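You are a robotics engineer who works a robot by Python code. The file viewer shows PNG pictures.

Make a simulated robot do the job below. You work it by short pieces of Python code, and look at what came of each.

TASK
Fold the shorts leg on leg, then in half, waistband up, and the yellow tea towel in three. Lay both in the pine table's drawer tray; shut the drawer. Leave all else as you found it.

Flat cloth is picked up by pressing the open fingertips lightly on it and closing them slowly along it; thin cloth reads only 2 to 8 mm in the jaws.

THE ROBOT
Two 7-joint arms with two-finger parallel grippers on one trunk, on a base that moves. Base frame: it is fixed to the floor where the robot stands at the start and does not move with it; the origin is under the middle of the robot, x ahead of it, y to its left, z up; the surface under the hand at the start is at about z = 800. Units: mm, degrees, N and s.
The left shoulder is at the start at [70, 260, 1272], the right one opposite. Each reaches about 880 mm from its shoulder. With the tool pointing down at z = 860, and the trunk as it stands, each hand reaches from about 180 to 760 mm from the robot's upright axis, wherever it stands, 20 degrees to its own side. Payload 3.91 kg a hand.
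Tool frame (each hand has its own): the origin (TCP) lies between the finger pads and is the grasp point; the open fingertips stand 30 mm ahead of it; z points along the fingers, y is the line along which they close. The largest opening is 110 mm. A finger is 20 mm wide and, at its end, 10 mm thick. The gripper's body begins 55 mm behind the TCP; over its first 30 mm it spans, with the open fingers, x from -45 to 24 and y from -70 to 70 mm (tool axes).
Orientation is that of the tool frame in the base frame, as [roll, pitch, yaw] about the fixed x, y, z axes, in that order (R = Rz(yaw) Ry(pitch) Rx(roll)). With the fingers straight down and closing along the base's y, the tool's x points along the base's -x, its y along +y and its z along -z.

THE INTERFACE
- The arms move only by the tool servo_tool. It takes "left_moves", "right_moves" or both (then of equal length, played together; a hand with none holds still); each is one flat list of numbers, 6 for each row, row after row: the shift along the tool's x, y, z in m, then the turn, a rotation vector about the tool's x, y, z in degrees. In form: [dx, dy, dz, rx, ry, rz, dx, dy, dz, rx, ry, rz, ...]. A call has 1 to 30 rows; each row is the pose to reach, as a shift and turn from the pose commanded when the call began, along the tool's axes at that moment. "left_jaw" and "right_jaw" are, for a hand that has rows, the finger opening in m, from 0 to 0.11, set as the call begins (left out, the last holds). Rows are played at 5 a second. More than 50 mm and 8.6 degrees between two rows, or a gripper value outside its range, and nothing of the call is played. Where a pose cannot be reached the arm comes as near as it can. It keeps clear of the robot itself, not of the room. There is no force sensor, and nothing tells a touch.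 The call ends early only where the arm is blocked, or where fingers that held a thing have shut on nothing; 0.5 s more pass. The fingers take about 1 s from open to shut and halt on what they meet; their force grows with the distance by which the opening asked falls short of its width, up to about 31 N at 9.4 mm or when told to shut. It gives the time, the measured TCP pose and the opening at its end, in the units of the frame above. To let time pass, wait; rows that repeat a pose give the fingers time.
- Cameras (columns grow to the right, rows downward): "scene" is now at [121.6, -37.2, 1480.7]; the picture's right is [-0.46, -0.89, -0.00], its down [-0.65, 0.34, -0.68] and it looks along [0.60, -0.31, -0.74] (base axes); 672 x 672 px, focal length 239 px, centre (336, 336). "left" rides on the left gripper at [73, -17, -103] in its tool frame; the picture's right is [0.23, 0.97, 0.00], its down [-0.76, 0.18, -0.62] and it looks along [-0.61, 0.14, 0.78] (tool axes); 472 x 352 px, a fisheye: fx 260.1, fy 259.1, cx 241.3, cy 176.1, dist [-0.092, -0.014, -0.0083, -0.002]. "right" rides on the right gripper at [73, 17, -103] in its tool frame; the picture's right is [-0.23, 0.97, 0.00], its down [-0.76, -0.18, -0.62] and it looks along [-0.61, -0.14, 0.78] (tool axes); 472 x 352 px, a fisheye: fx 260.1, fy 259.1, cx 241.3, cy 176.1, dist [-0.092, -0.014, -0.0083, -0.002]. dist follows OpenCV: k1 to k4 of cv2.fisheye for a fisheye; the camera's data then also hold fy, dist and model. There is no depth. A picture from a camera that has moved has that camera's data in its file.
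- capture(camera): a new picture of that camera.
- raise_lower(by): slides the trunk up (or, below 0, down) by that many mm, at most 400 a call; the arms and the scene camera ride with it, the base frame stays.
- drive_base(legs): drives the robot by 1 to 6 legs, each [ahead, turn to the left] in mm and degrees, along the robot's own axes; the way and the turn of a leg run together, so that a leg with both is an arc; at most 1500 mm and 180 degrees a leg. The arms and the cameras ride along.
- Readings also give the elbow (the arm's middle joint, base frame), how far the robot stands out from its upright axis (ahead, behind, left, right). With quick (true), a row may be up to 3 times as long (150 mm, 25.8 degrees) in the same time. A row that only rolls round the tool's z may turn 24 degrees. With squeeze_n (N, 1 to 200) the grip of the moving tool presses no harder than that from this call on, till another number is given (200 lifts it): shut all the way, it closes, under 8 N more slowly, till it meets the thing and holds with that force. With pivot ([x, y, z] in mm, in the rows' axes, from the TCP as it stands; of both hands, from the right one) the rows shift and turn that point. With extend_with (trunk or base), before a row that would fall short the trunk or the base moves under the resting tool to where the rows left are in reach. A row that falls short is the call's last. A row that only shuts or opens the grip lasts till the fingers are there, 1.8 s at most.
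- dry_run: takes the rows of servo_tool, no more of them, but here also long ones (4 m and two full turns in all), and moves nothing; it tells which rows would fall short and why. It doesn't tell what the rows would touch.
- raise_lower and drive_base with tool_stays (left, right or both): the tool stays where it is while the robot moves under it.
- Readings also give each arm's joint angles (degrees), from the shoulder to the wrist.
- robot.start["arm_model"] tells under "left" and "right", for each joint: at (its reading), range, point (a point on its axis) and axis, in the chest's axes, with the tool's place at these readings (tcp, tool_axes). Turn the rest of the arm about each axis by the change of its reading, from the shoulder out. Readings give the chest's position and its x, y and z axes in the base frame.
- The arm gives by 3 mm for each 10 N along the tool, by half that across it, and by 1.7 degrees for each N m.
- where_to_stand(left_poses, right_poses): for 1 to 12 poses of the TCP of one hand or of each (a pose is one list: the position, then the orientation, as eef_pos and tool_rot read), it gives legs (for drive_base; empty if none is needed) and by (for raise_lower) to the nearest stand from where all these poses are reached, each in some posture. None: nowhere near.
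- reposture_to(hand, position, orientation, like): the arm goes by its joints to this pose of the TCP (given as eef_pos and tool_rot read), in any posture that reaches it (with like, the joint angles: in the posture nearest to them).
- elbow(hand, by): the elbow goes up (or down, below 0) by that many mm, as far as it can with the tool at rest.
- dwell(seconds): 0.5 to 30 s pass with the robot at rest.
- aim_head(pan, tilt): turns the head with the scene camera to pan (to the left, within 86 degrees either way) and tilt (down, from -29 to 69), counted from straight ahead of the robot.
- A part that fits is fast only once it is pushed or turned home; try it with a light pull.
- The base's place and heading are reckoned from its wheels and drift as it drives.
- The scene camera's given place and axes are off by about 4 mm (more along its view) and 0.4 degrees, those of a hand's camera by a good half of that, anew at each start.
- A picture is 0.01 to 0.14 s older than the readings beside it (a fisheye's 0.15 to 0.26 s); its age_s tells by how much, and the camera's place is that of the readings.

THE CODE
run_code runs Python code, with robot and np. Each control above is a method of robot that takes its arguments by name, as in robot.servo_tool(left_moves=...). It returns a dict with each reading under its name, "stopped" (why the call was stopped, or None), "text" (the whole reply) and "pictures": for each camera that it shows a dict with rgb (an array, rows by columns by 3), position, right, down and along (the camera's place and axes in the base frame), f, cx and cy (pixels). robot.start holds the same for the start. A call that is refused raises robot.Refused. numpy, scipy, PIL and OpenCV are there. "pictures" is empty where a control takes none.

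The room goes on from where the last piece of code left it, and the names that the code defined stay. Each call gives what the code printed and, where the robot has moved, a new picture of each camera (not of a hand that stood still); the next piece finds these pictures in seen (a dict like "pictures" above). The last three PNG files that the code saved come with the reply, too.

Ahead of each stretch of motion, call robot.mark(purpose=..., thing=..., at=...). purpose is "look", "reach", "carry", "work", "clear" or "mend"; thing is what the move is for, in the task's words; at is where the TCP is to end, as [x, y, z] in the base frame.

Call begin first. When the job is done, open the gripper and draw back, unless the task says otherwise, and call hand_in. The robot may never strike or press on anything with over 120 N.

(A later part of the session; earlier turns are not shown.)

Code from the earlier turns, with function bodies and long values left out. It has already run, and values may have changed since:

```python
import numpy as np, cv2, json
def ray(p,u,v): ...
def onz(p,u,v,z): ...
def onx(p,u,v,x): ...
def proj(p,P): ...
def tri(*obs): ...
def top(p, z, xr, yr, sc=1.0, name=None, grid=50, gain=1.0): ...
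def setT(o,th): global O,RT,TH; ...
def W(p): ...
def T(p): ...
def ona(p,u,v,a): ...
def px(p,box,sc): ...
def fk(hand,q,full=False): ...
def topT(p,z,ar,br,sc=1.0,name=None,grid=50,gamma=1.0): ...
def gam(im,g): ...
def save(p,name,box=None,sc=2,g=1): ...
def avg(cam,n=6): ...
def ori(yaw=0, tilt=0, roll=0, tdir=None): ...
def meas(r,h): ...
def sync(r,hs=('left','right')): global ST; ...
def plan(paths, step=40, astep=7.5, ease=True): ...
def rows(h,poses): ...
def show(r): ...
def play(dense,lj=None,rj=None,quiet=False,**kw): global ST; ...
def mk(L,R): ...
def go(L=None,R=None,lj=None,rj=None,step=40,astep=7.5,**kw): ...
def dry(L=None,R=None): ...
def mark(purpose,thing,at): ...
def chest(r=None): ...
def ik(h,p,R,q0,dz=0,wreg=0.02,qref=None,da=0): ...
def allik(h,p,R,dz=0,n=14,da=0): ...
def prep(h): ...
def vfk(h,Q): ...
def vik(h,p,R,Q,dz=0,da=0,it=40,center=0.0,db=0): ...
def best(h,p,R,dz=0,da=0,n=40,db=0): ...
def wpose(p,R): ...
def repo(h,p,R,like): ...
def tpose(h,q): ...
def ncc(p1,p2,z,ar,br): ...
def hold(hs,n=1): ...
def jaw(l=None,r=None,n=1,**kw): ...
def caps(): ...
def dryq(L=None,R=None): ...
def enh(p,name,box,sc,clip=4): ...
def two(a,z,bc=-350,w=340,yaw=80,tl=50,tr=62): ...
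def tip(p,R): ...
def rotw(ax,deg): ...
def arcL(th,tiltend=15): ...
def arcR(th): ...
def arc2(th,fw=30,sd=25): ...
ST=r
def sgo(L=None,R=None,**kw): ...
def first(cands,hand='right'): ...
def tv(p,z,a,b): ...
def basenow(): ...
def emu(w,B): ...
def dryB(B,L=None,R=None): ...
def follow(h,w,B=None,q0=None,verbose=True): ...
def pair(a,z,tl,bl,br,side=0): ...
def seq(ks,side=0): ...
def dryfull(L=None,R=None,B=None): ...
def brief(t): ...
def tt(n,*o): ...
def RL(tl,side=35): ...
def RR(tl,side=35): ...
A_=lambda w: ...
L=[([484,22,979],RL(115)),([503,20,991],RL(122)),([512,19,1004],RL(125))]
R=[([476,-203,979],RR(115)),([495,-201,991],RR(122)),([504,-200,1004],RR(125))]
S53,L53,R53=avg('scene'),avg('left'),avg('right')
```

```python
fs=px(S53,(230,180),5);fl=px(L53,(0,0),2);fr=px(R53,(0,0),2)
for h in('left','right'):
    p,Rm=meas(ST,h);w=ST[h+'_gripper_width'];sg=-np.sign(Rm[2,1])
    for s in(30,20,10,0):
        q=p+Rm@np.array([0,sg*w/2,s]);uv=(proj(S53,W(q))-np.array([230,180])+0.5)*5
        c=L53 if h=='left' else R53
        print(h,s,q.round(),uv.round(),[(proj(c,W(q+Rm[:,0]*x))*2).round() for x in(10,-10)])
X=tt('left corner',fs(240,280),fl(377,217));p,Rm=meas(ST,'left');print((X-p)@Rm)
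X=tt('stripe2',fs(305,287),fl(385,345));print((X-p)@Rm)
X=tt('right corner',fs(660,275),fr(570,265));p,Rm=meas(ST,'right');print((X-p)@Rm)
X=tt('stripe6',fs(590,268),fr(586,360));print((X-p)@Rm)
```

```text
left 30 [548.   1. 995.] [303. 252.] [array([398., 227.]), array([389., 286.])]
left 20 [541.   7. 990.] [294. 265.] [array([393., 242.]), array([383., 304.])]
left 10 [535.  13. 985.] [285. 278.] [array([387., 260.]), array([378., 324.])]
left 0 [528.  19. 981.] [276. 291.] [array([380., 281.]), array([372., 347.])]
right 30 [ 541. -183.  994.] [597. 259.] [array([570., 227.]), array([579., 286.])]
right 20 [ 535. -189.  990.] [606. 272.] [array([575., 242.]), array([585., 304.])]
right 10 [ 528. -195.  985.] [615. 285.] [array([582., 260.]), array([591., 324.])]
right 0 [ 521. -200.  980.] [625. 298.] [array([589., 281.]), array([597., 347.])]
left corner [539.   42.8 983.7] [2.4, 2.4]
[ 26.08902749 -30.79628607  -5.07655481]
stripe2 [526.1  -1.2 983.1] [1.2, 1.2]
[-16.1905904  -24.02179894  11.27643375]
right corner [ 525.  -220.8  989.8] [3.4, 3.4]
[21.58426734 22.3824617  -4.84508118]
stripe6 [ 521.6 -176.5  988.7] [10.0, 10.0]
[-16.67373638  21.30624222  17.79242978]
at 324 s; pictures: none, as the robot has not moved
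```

```python
jaw(l=0,r=0,n=2)
S54,L54,R54=avg('scene'),avg('left'),avg('right')
save(L54,'l.png',(130,60,370,240),4,1.2);save(R54,'r.png',(130,60,370,240),4,1.2);save(S54,'a.png',(230,180,410,320),5,1)
```

```text
left [ 512.6   18.4 1003.2] err [ 0.6 -0.6 -0.8] 0.3 w 2.7 q [54, 10, -64, 29, 38, 45, -37] elb [ 102.  158. 1007.]
  right [ 506.1 -200.2 1003. ] err [ 2.1 -0.2 -1. ] 0.1 w 2.7 q [56, -3, -71, 16, 47, 41, -33] elb [ 107. -354. 1015.]
  t 326.0 chest z 1219.9 stopped None
at 326 s; pictures: scene, right, left, l.png, r.png, a.png
```

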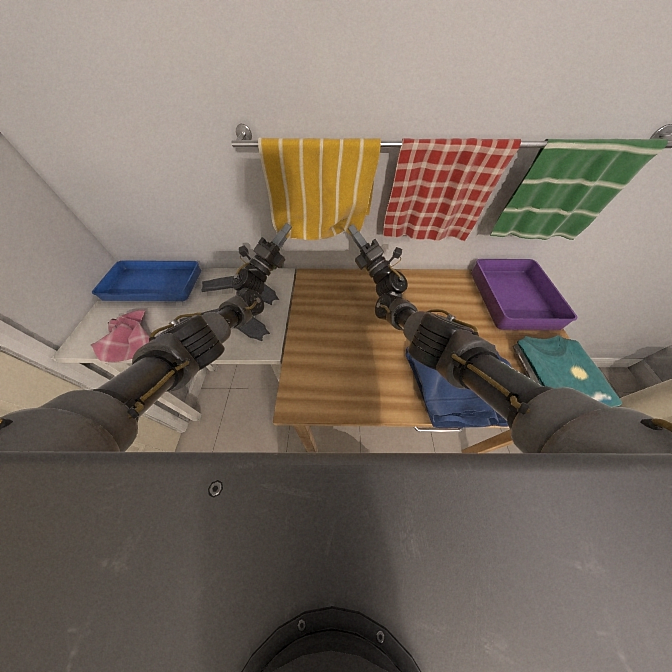

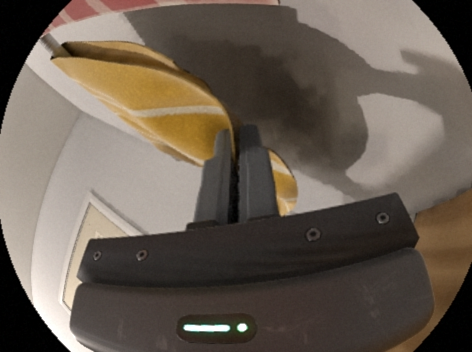

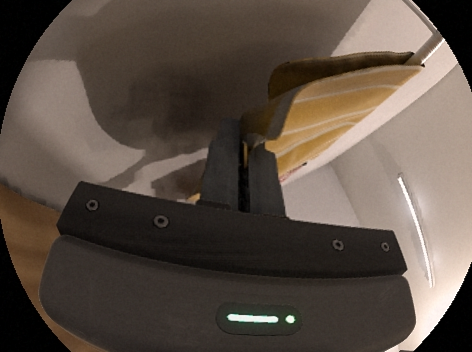

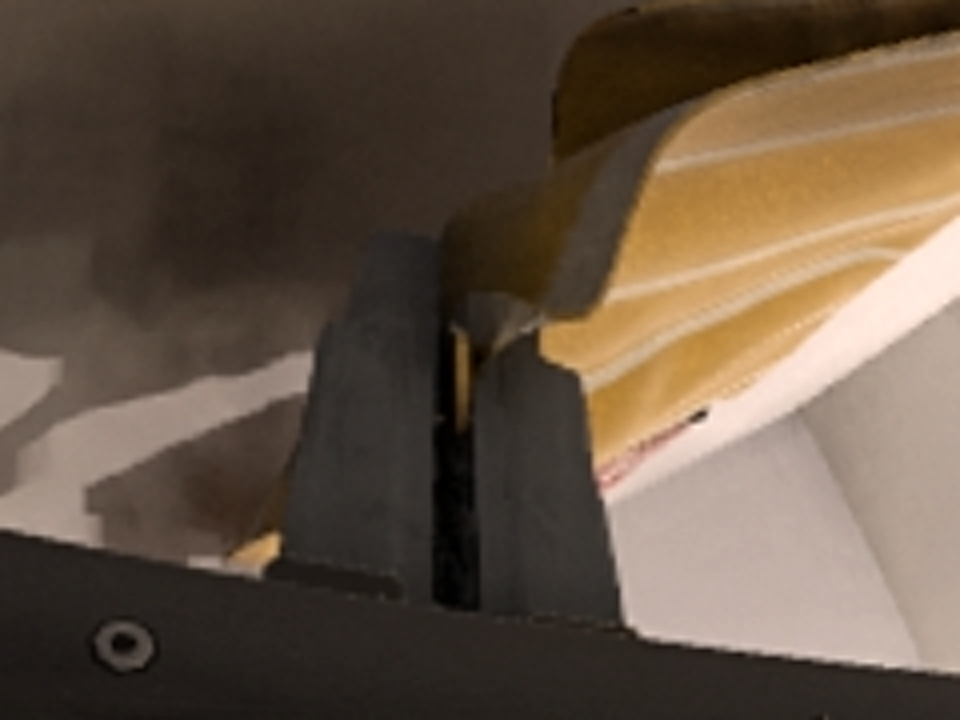

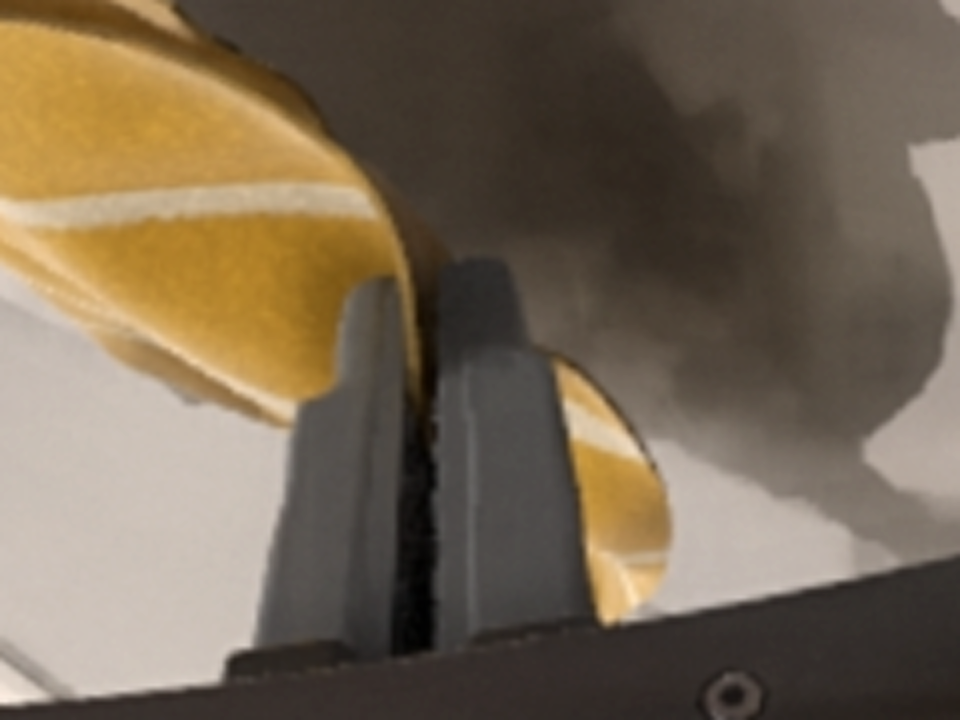

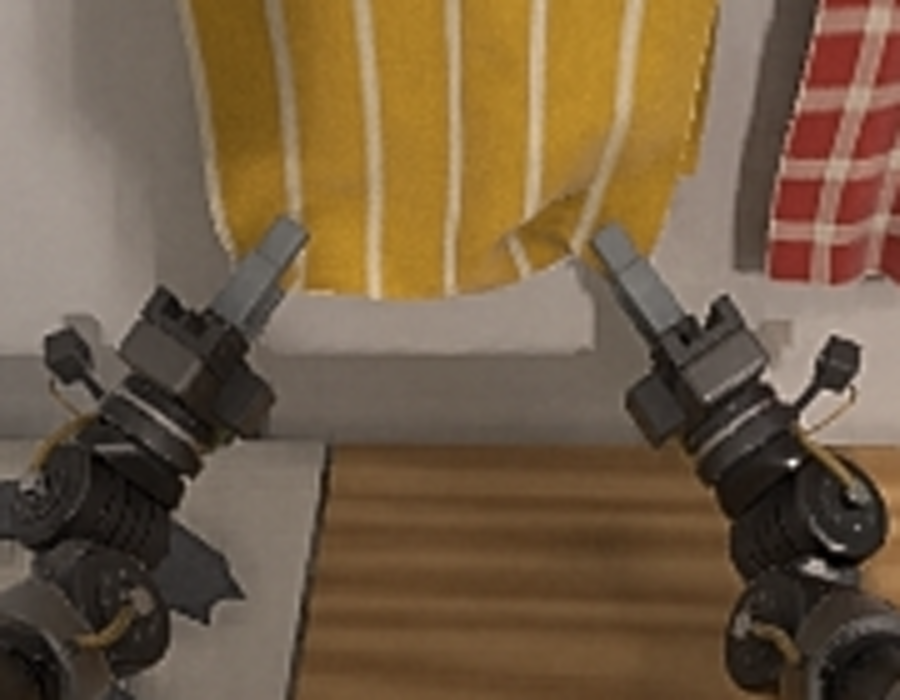

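```python
mark('carry','yellow tea towel',[360,-160,1250])
L=[([450,22,1040],RL(125)),([370,20,1120],RL(115))]
R=[([446,-207,1040],RR(125)),([368,-213,1120],RR(115))]
sgo(L=L,R=R,step=25)
S55,L55,R55=avg('scene'),avg('left'),avg('right')
save(S55,'a.png',(220,110,420,290),5,1)
```

```text
left [ 369.8   19.4 1119.4] err [-0.2 -0.6 -0.6] 0.2 w 2.7 q [60, 45, -84, 104, 37, -7, -45] elb [  43.  361. 1075.]
  right [ 369.2 -213.8 1119.7] err [ 1.2 -0.8 -0.3] 0.3 w 2.7 q [43, 28, -57, 104, 18, -11, -62] elb [  42. -557.  980.]
  t 329.5 chest z 1220.1 stopped None
at 330 s; pictures: scene, right, left, a.png
```

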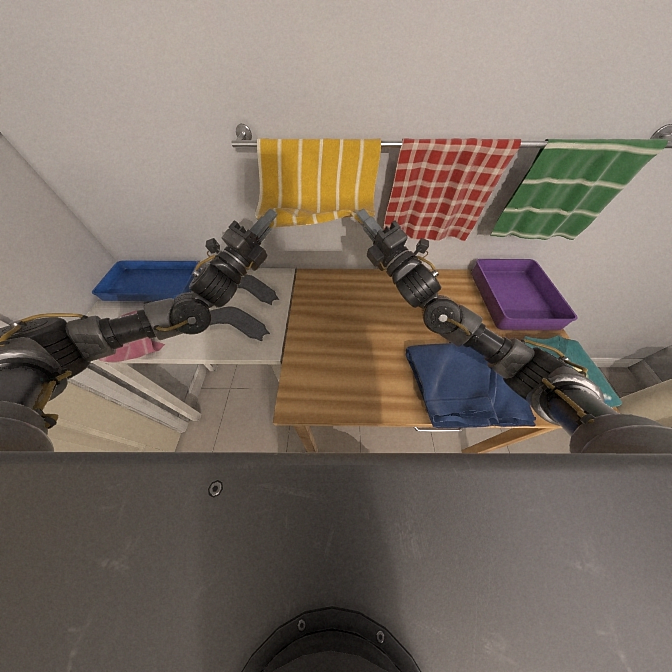

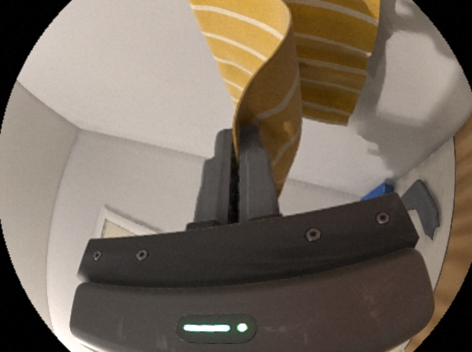

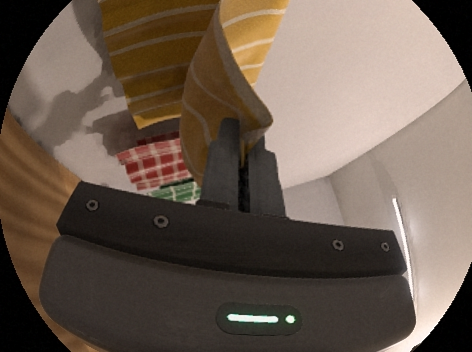

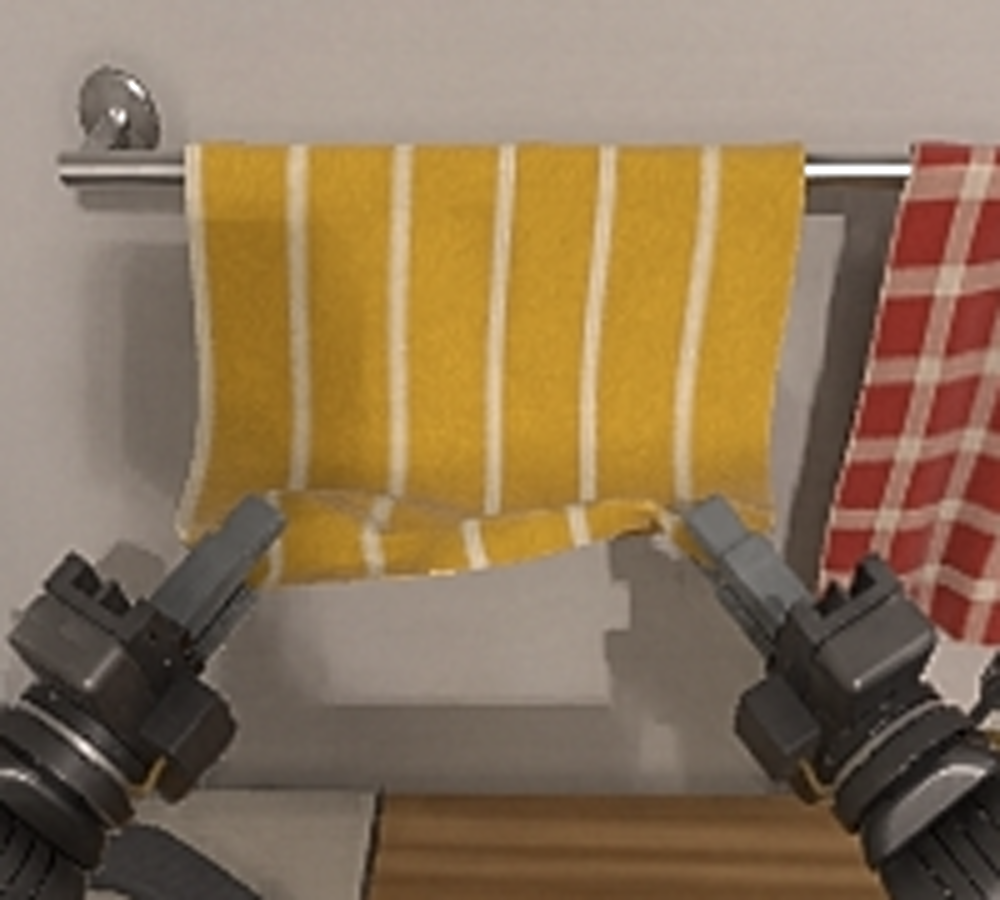

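```python
def two2(a,z,tl,bc,sep=236,side=35): return ([a,bc+sep/2,z],RL(tl,side)),([a,bc-sep/2,z],RR(tl,side))
def sq(ks,**kw):
    ps=[two2(*k,**kw) for k in ks];return dict(L=[p[0] for p in ps],R=[p[1] for p in ps])
ks=[(300,1200,95,-102),(225,1265,70,-112),(165,1290,58,-122)]
print(dryq(**sq(ks)))
print(dryq(**sq(ks+[(110,1300,50,-130)])))
sgo(**sq(ks),step=22)
S56,L56,R56=avg('scene'),avg('left'),avg('right')
save(S56,'a.png',(200,110,440,350),4,1)
```

```text
every row is in reach
left hand would fall short: row 4 (row 4: joint 1, 4 at its end (1 is at the shoulder); short by 37.0 mm and 5.0 degrees; the last pose is in reach with the trunk moved b
  left [ 165.7   -4.3 1288.9] err [ 0.7 -0.3 -1.1] 0.1 w 2.7 q [138, 49, -94, 144, -53, -14, 86] elb [ -24.  382. 1419.]
  right [ 165.4 -240.2 1290.8] err [ 0.4 -0.2  0.8] 0.2 w 2.7 q [126, 39, -76, 144, -68, -16, 95] elb [  39. -619. 1411.]
  t 333.3 chest z 1219.4 stopped None
at 339 s; pictures: scene, right, left, a.png
```

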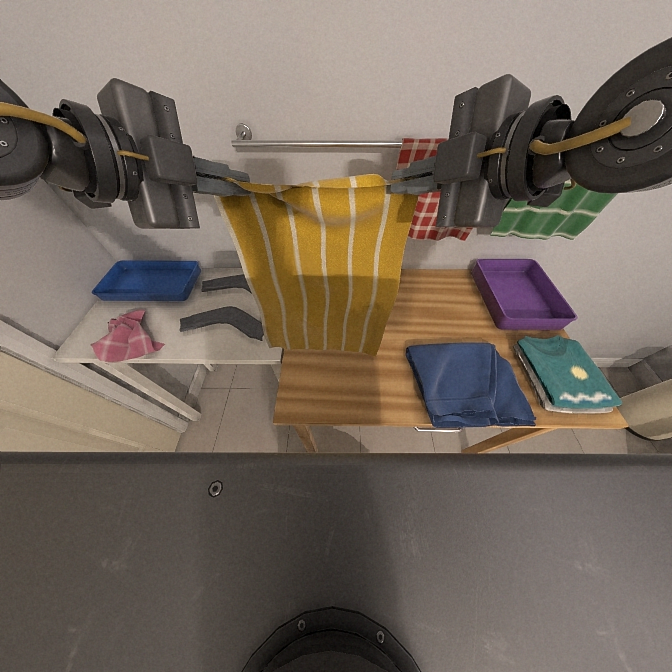

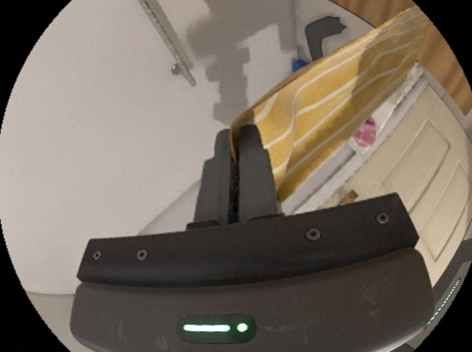

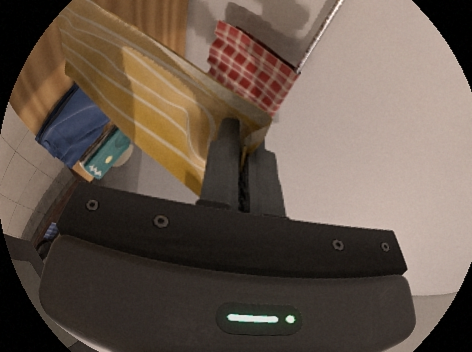

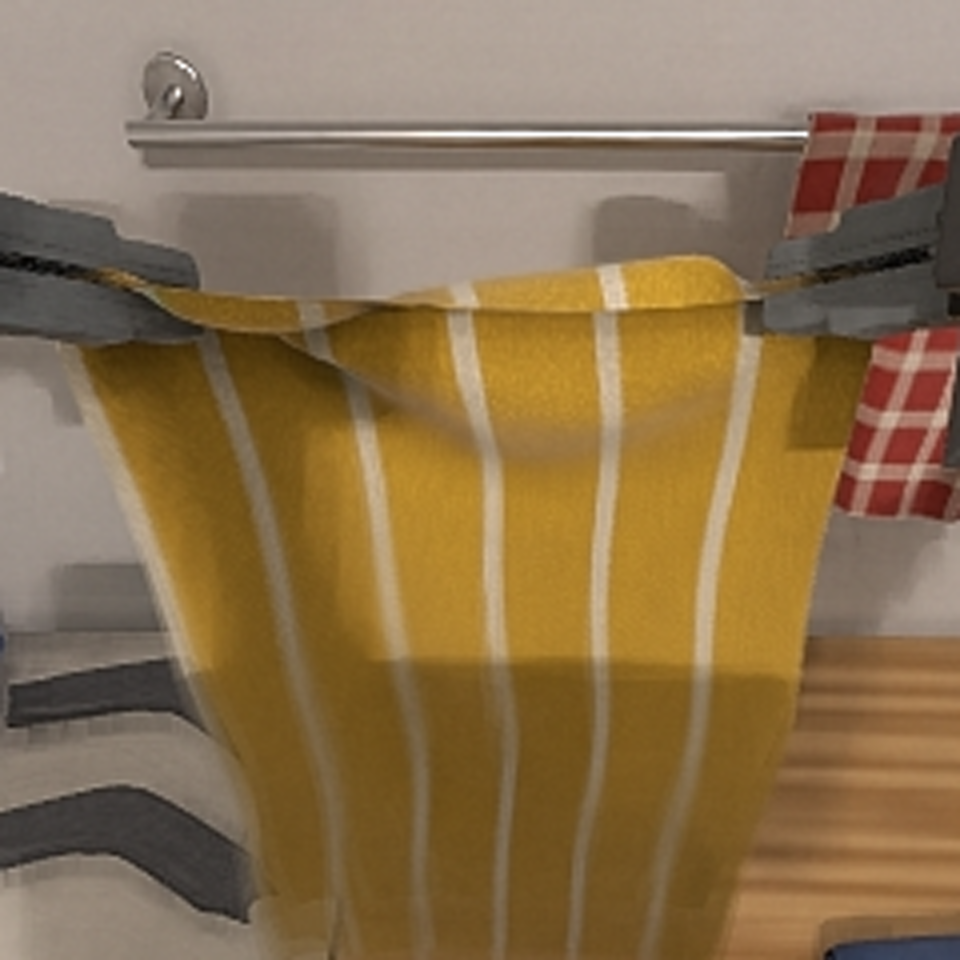

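```python
for i in range(2):
    S,Lp,Rp=caps()
    save(S,f'a{i}.png',(200,160,440,400),4,1.3)
save(Lp,'l.png',(0,0,240,200),4,1.3)
S57,L57,R57=S,Lp,Rp
for uv in[(282,349),(377,354)]:
    print([ona(S57,*uv,a).round() for a in(170,190,210)])
```

```text
[array([170.,  -4., 895.]), array([190.,   4., 863.]), array([210.,  13., 831.])]
[array([ 170., -252.,  870.]), array([ 190., -259.,  837.]), array([ 210., -266.,  803.])]
at 339 s; pictures: a0.png, a1.png, l.png
```

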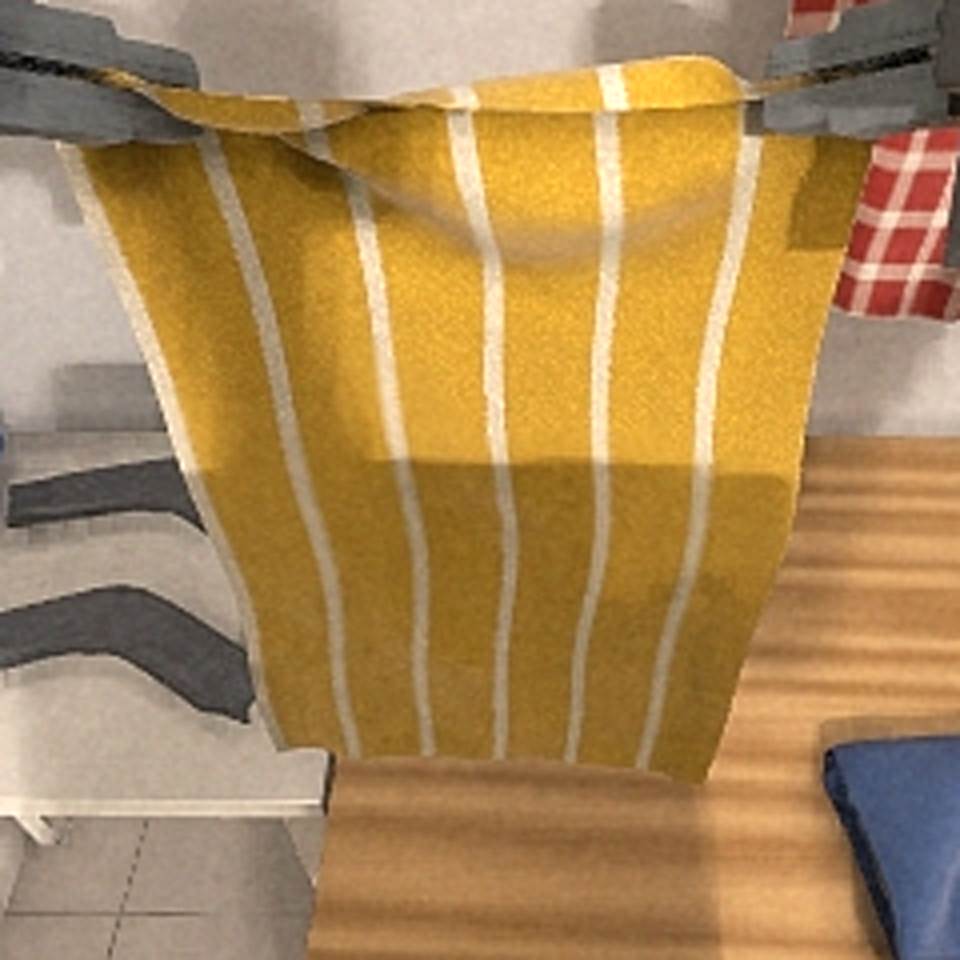

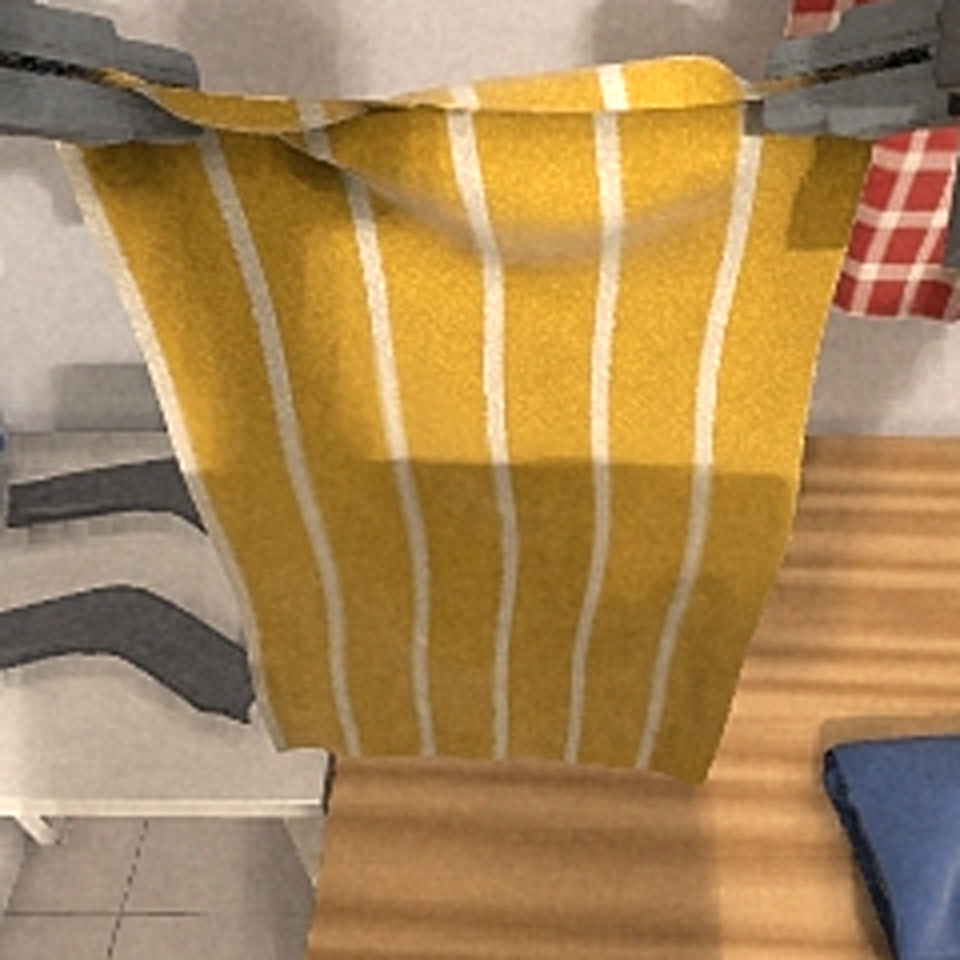

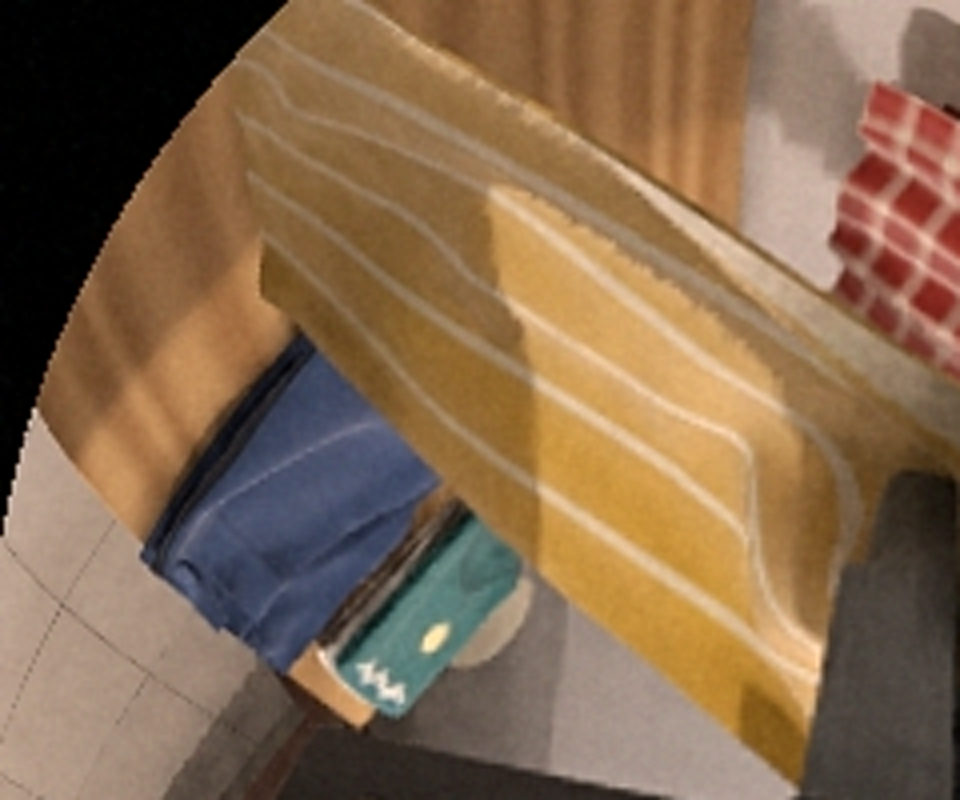

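```python
fs=px(S57,(200,160),4);fl=px(L57,(0,0),4)
tt('right corner',fs(707,783),fl(262,295))
tt('s6',fs(642,772),fl(262,235))
tt('s5',fs(570,765),fl(250,175))
tt('s4',fs(500,760),fl(240,115))
tt('s3',fs(430,757),fl(238,60))
for z in(835,845,855): print(T(onz(*fs(278,750),z)).round(),T(onz(*fs(707,783),z)).round())
for h in('left','right'):
    p,Rm=meas(ST,h);print((p+30*Rm[:,2]).round())
```

```text
right corner [ 165.6 -249.8  867.8] [1.7, 1.7]
s6 [ 177.8 -208.7  866. ] [0.9, 0.9]
s5 [ 182.7 -160.5  867.1] [1.1, 1.1]
s4 [ 186.6 -113.   866.8] [0.9, 0.9]
s3 [188.9 -66.4 868.9] [2.3, 2.3]
[214.  50. 835.] [ 187. -257.  835.]
[207.  46. 845.] [ 181. -255.  845.]
[201.  43. 855.] [ 175. -253.  855.]
[ 187.  -22. 1276.]
[ 186. -223. 1278.]
at 339 s; pictures: none, as the robot has not moved
```

```python
def tk(a,z,tl,bc=-166): return (a-24.6*np.sin(np.radians(tl)),z+24.6*np.cos(np.radians(tl)),tl,bc)
ks=[tk(230,1274,58,-132),tk(350,1258,58,-160),tk(395,1245,58),tk(402,1225,57),tk(385,1203,55),tk(340,1172,50),tk(200,1040,32),tk(105,950,14),tk(68,905,3)]
print(dryq(**sq(ks+[tk(130,885,-20),tk(200,822,-42)])))
mark('carry','yellow tea towel',[68,-166,930])
sgo(**sq(ks),step=[18,24,14,8,14,20,28,28,20])
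S58,L58,R58=avg('scene'),avg('left'),avg('right')
topT(S58,801,(-20,480),(-420,80),1.8,'t.png')
```

```text
every row is in reach
  left [ 67.1 -49.1 929.4] err [ 0.3 -1.1 -0.2] 0.2 w 2.7 q [90, 38, -112, 140, -38, -21, 86] elb [ 107.  326. 1211.]
  right [  67.5 -284.1  929.9] err [ 0.8 -0.1  0.3] 0.2 w 2.7 q [78, 50, -93, 141, -52, -16, 81] elb [  54. -672. 1160.]
  t 348.2 chest z 1220.3 stopped None
at 348 s; pictures: scene, right, left, t.png
```

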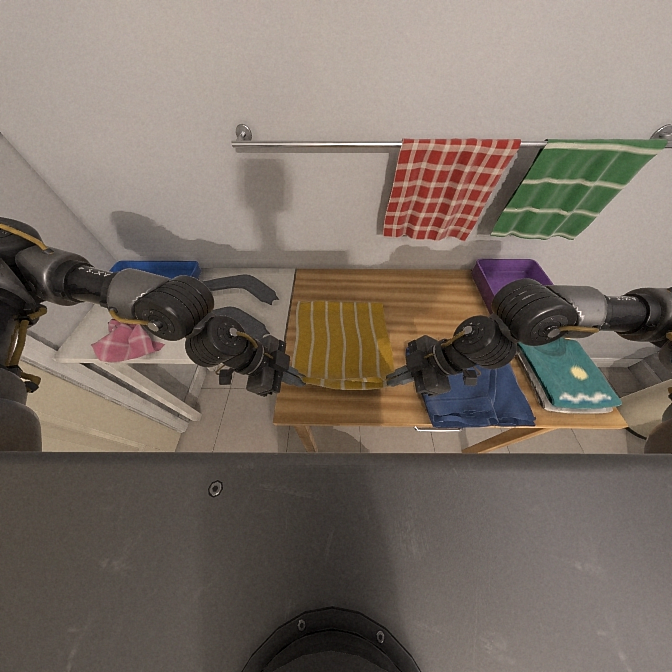

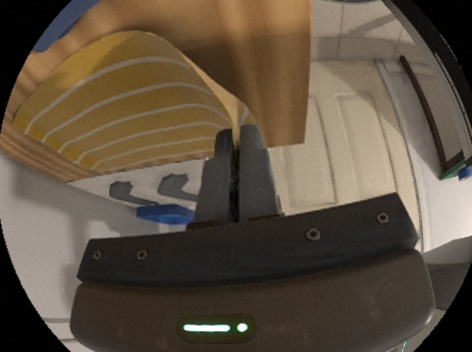

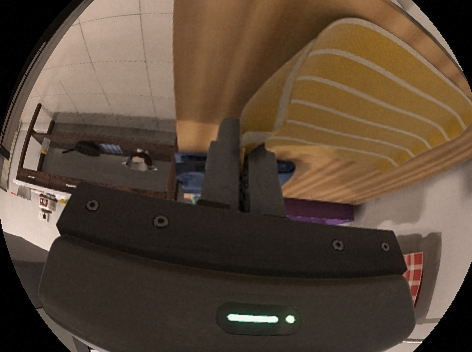

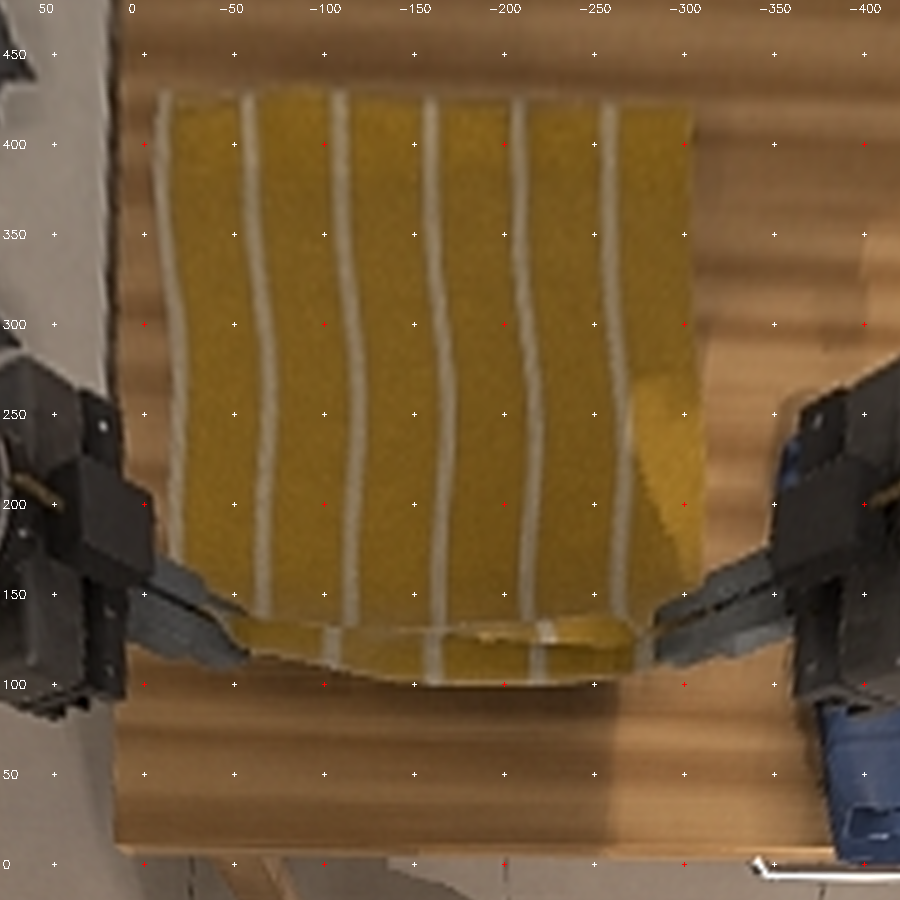

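```python
topT(L58,803,(-20,480),(-420,80),1.6,'l.png',50,1.3);topT(R58,803,(-20,480),(-420,80),1.6,'r.png',50,1.3)
for tl in(-45,-35,-25):
    print(tl,dryq(**sq([tk(150,890,-20),tk(236,822,tl),(415,830,0,-157),(260,930,10,-157),(130,840,40,-157)])))
for tl in(-45,-35):
    p,Rm=sq([tk(236,818,tl)])['R'][0];print(tl,'cam',(p+Rm@np.array([73,17,-103])).round(),'body',[(p+Rm@np.array([x,y,-55])).round() for x in(24,-45) for y in(70,-70)])
```

```text
-45 every row is in reach
-35 every row is in reach
-25 every row is in reach
-45 cam [ 271. -403.  877.] body [array([ 226., -335.,  907.]), array([ 325., -335.,  808.]), array([ 254., -279.,  935.]), array([ 353., -279.,  836.])]
-35 cam [ 261. -403.  883.] body [array([ 211., -335.,  904.]), array([ 325., -335.,  824.]), array([ 233., -279.,  936.]), array([ 348., -279.,  856.])]
at 348 s; pictures: scene, l.png, r.png
```

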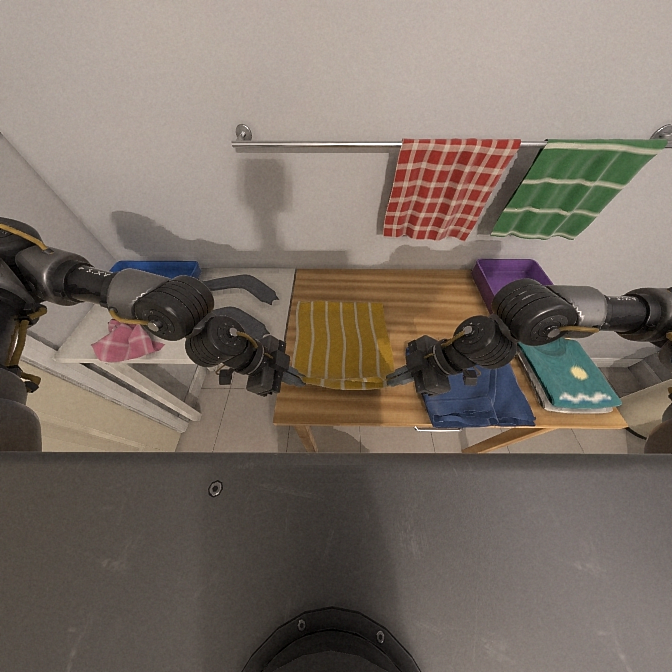

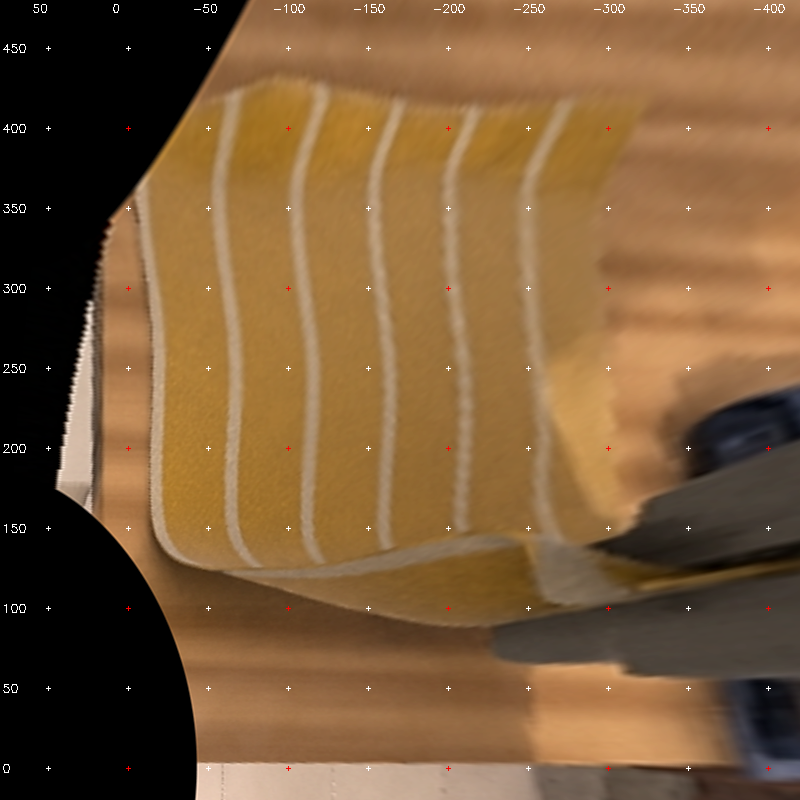

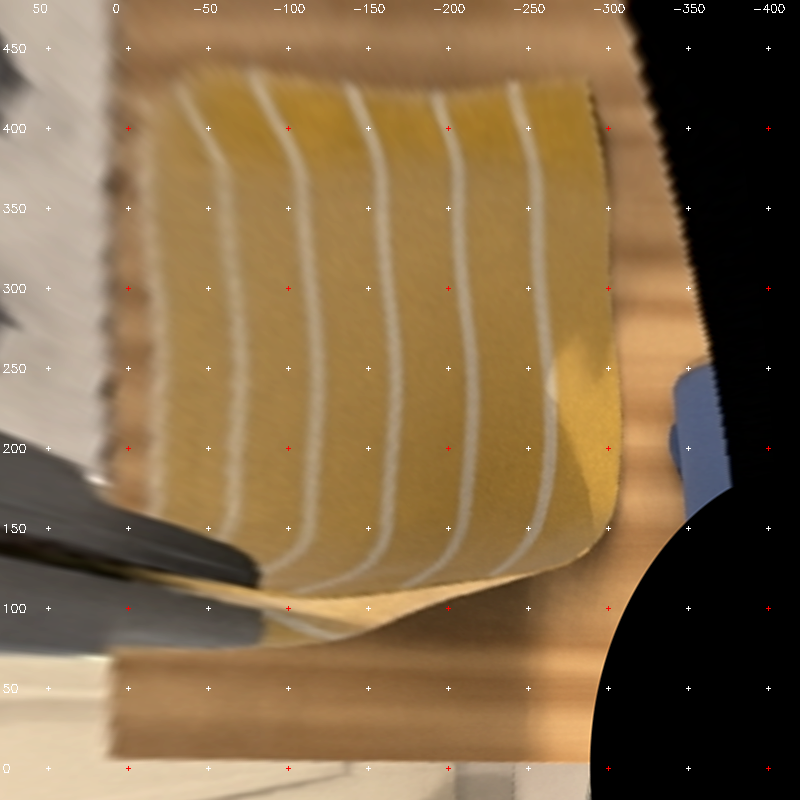

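```python
def tp(p,z,ar,br,sc): return lambda u,v: tv(p,z,ar[1]-v/sc,br[1]-u/sc)
gl=tp(L58,803,(-20,480),(-420,80),1.6);gr=tp(R58,803,(-20,480),(-420,80),1.6);gs=tp(S58,801,(-20,480),(-420,80),1.8)
tt('s2',gl(236,90),gr(178,86),gs(248,92))
tt('s3',gl(322,86),gr(252,70),gs(338,92))
tt('s4',gl(401,101),gr(349,84),gs(430,97))
tt('s5',gl(475,105),gr(438,93),gs(518,100))
tt('s6',gl(567,98),gr(513,83),gs(609,102))
tt('rc',gl(650,95),gr(587,77),gs(694,104))
save(R58,'r.png',(0,20,200,200),5,1.3);save(L58,'l.png',(280,0,472,190),5,1.3);save(S58,'a.png',(280,285,410,400),8,1.5)
```

```text
s2 [404.9 -58.8 815.7] [4.1, 4.8, 7.6]
s3 [ 404.9 -107.9  817.6] [4.9, 3.1, 6.2]
s4 [ 403.9 -158.1  814.6] [5.7, 2.9, 6.8]
s5 [ 405.6 -205.9  811.8] [4.9, 2.8, 6.3]
s6 [ 402.  -254.4  815.5] [4.9, 2.4, 5.7]
rc [ 399.5 -299.1  817.6] [4.9, 2.4, 5.4]
at 348 s; pictures: r.png, l.png, a.png
```

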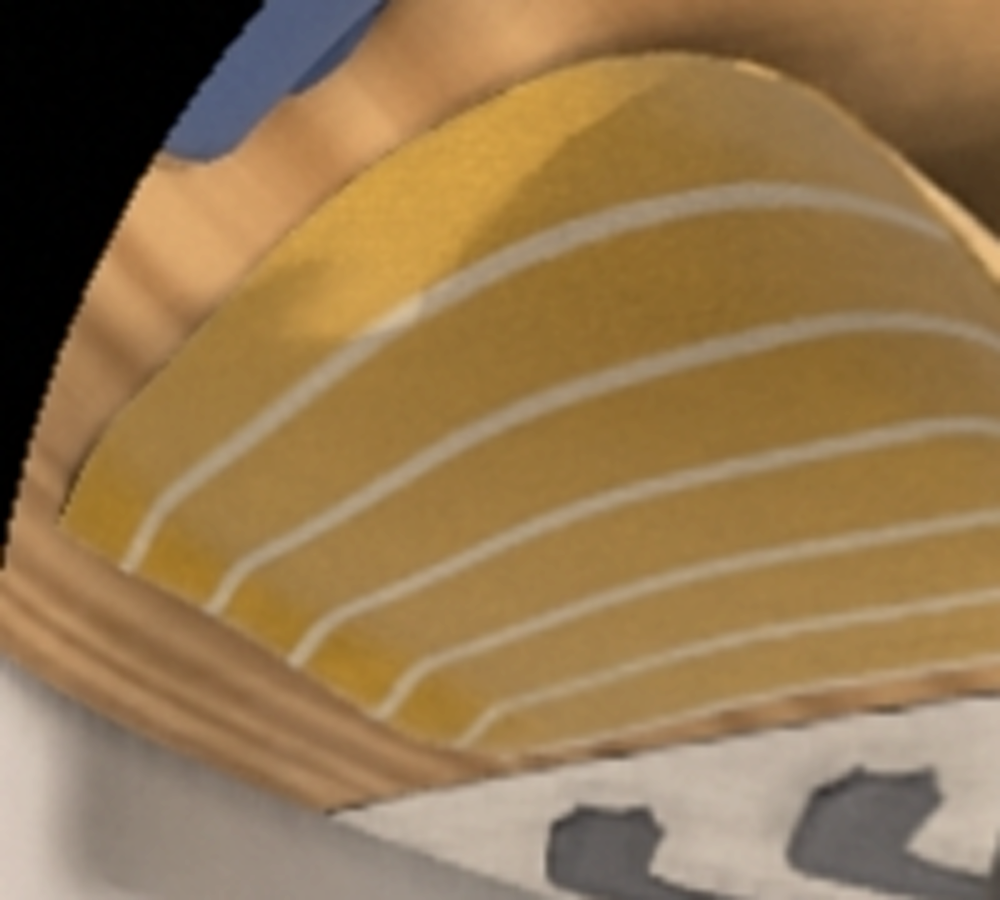

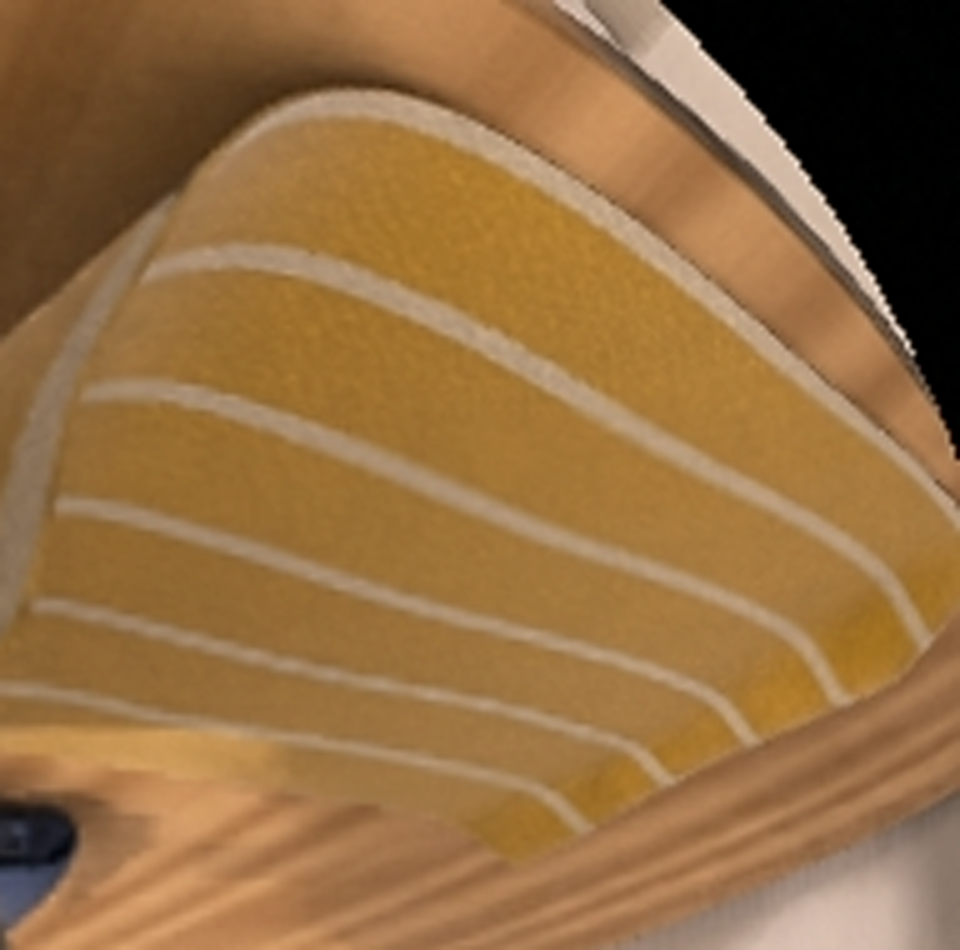

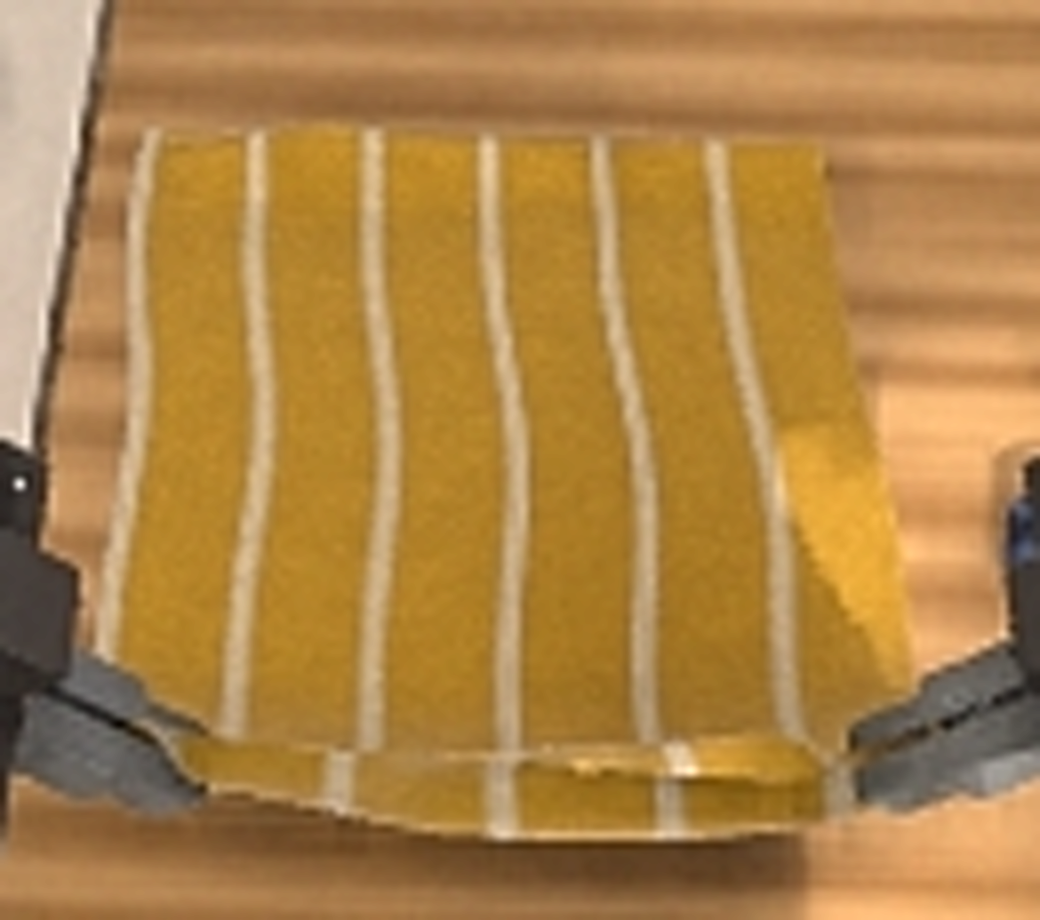

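```python
ks=[tk(125,893,-14,-167),tk(185,862,-30,-168),tk(223,825,-38,-168)]
mark('work','yellow tea towel',[238,-168,845])
sgo(**sq(ks),step=[20,18,12])
S59,L59,R59=avg('scene'),avg('left'),avg('right')
topT(S59,806,(-20,480),(-420,80),1.8,'t.png');save(L59,'l.png',None,2,1.3);save(R59,'r.png',None,2,1.3)
```

```text
left [237.8 -50.5 843.5] err [-0.3 -0.5 -0.9] 0.3 w 2.7 q [83, 16, -120, 65, -43, 55, 73] elb [ 158.  196. 1160.]
  right [ 238.5 -286.4  844.8] err [ 0.4 -0.4  0.4] 0.1 w 2.7 q [80, 20, -110, 59, -64, 53, 55] elb [ 149. -505. 1143.]
  t 351.5 chest z 1219.3 stopped None
at 352 s; pictures: scene, right, left, t.png, l.png, r.png
```

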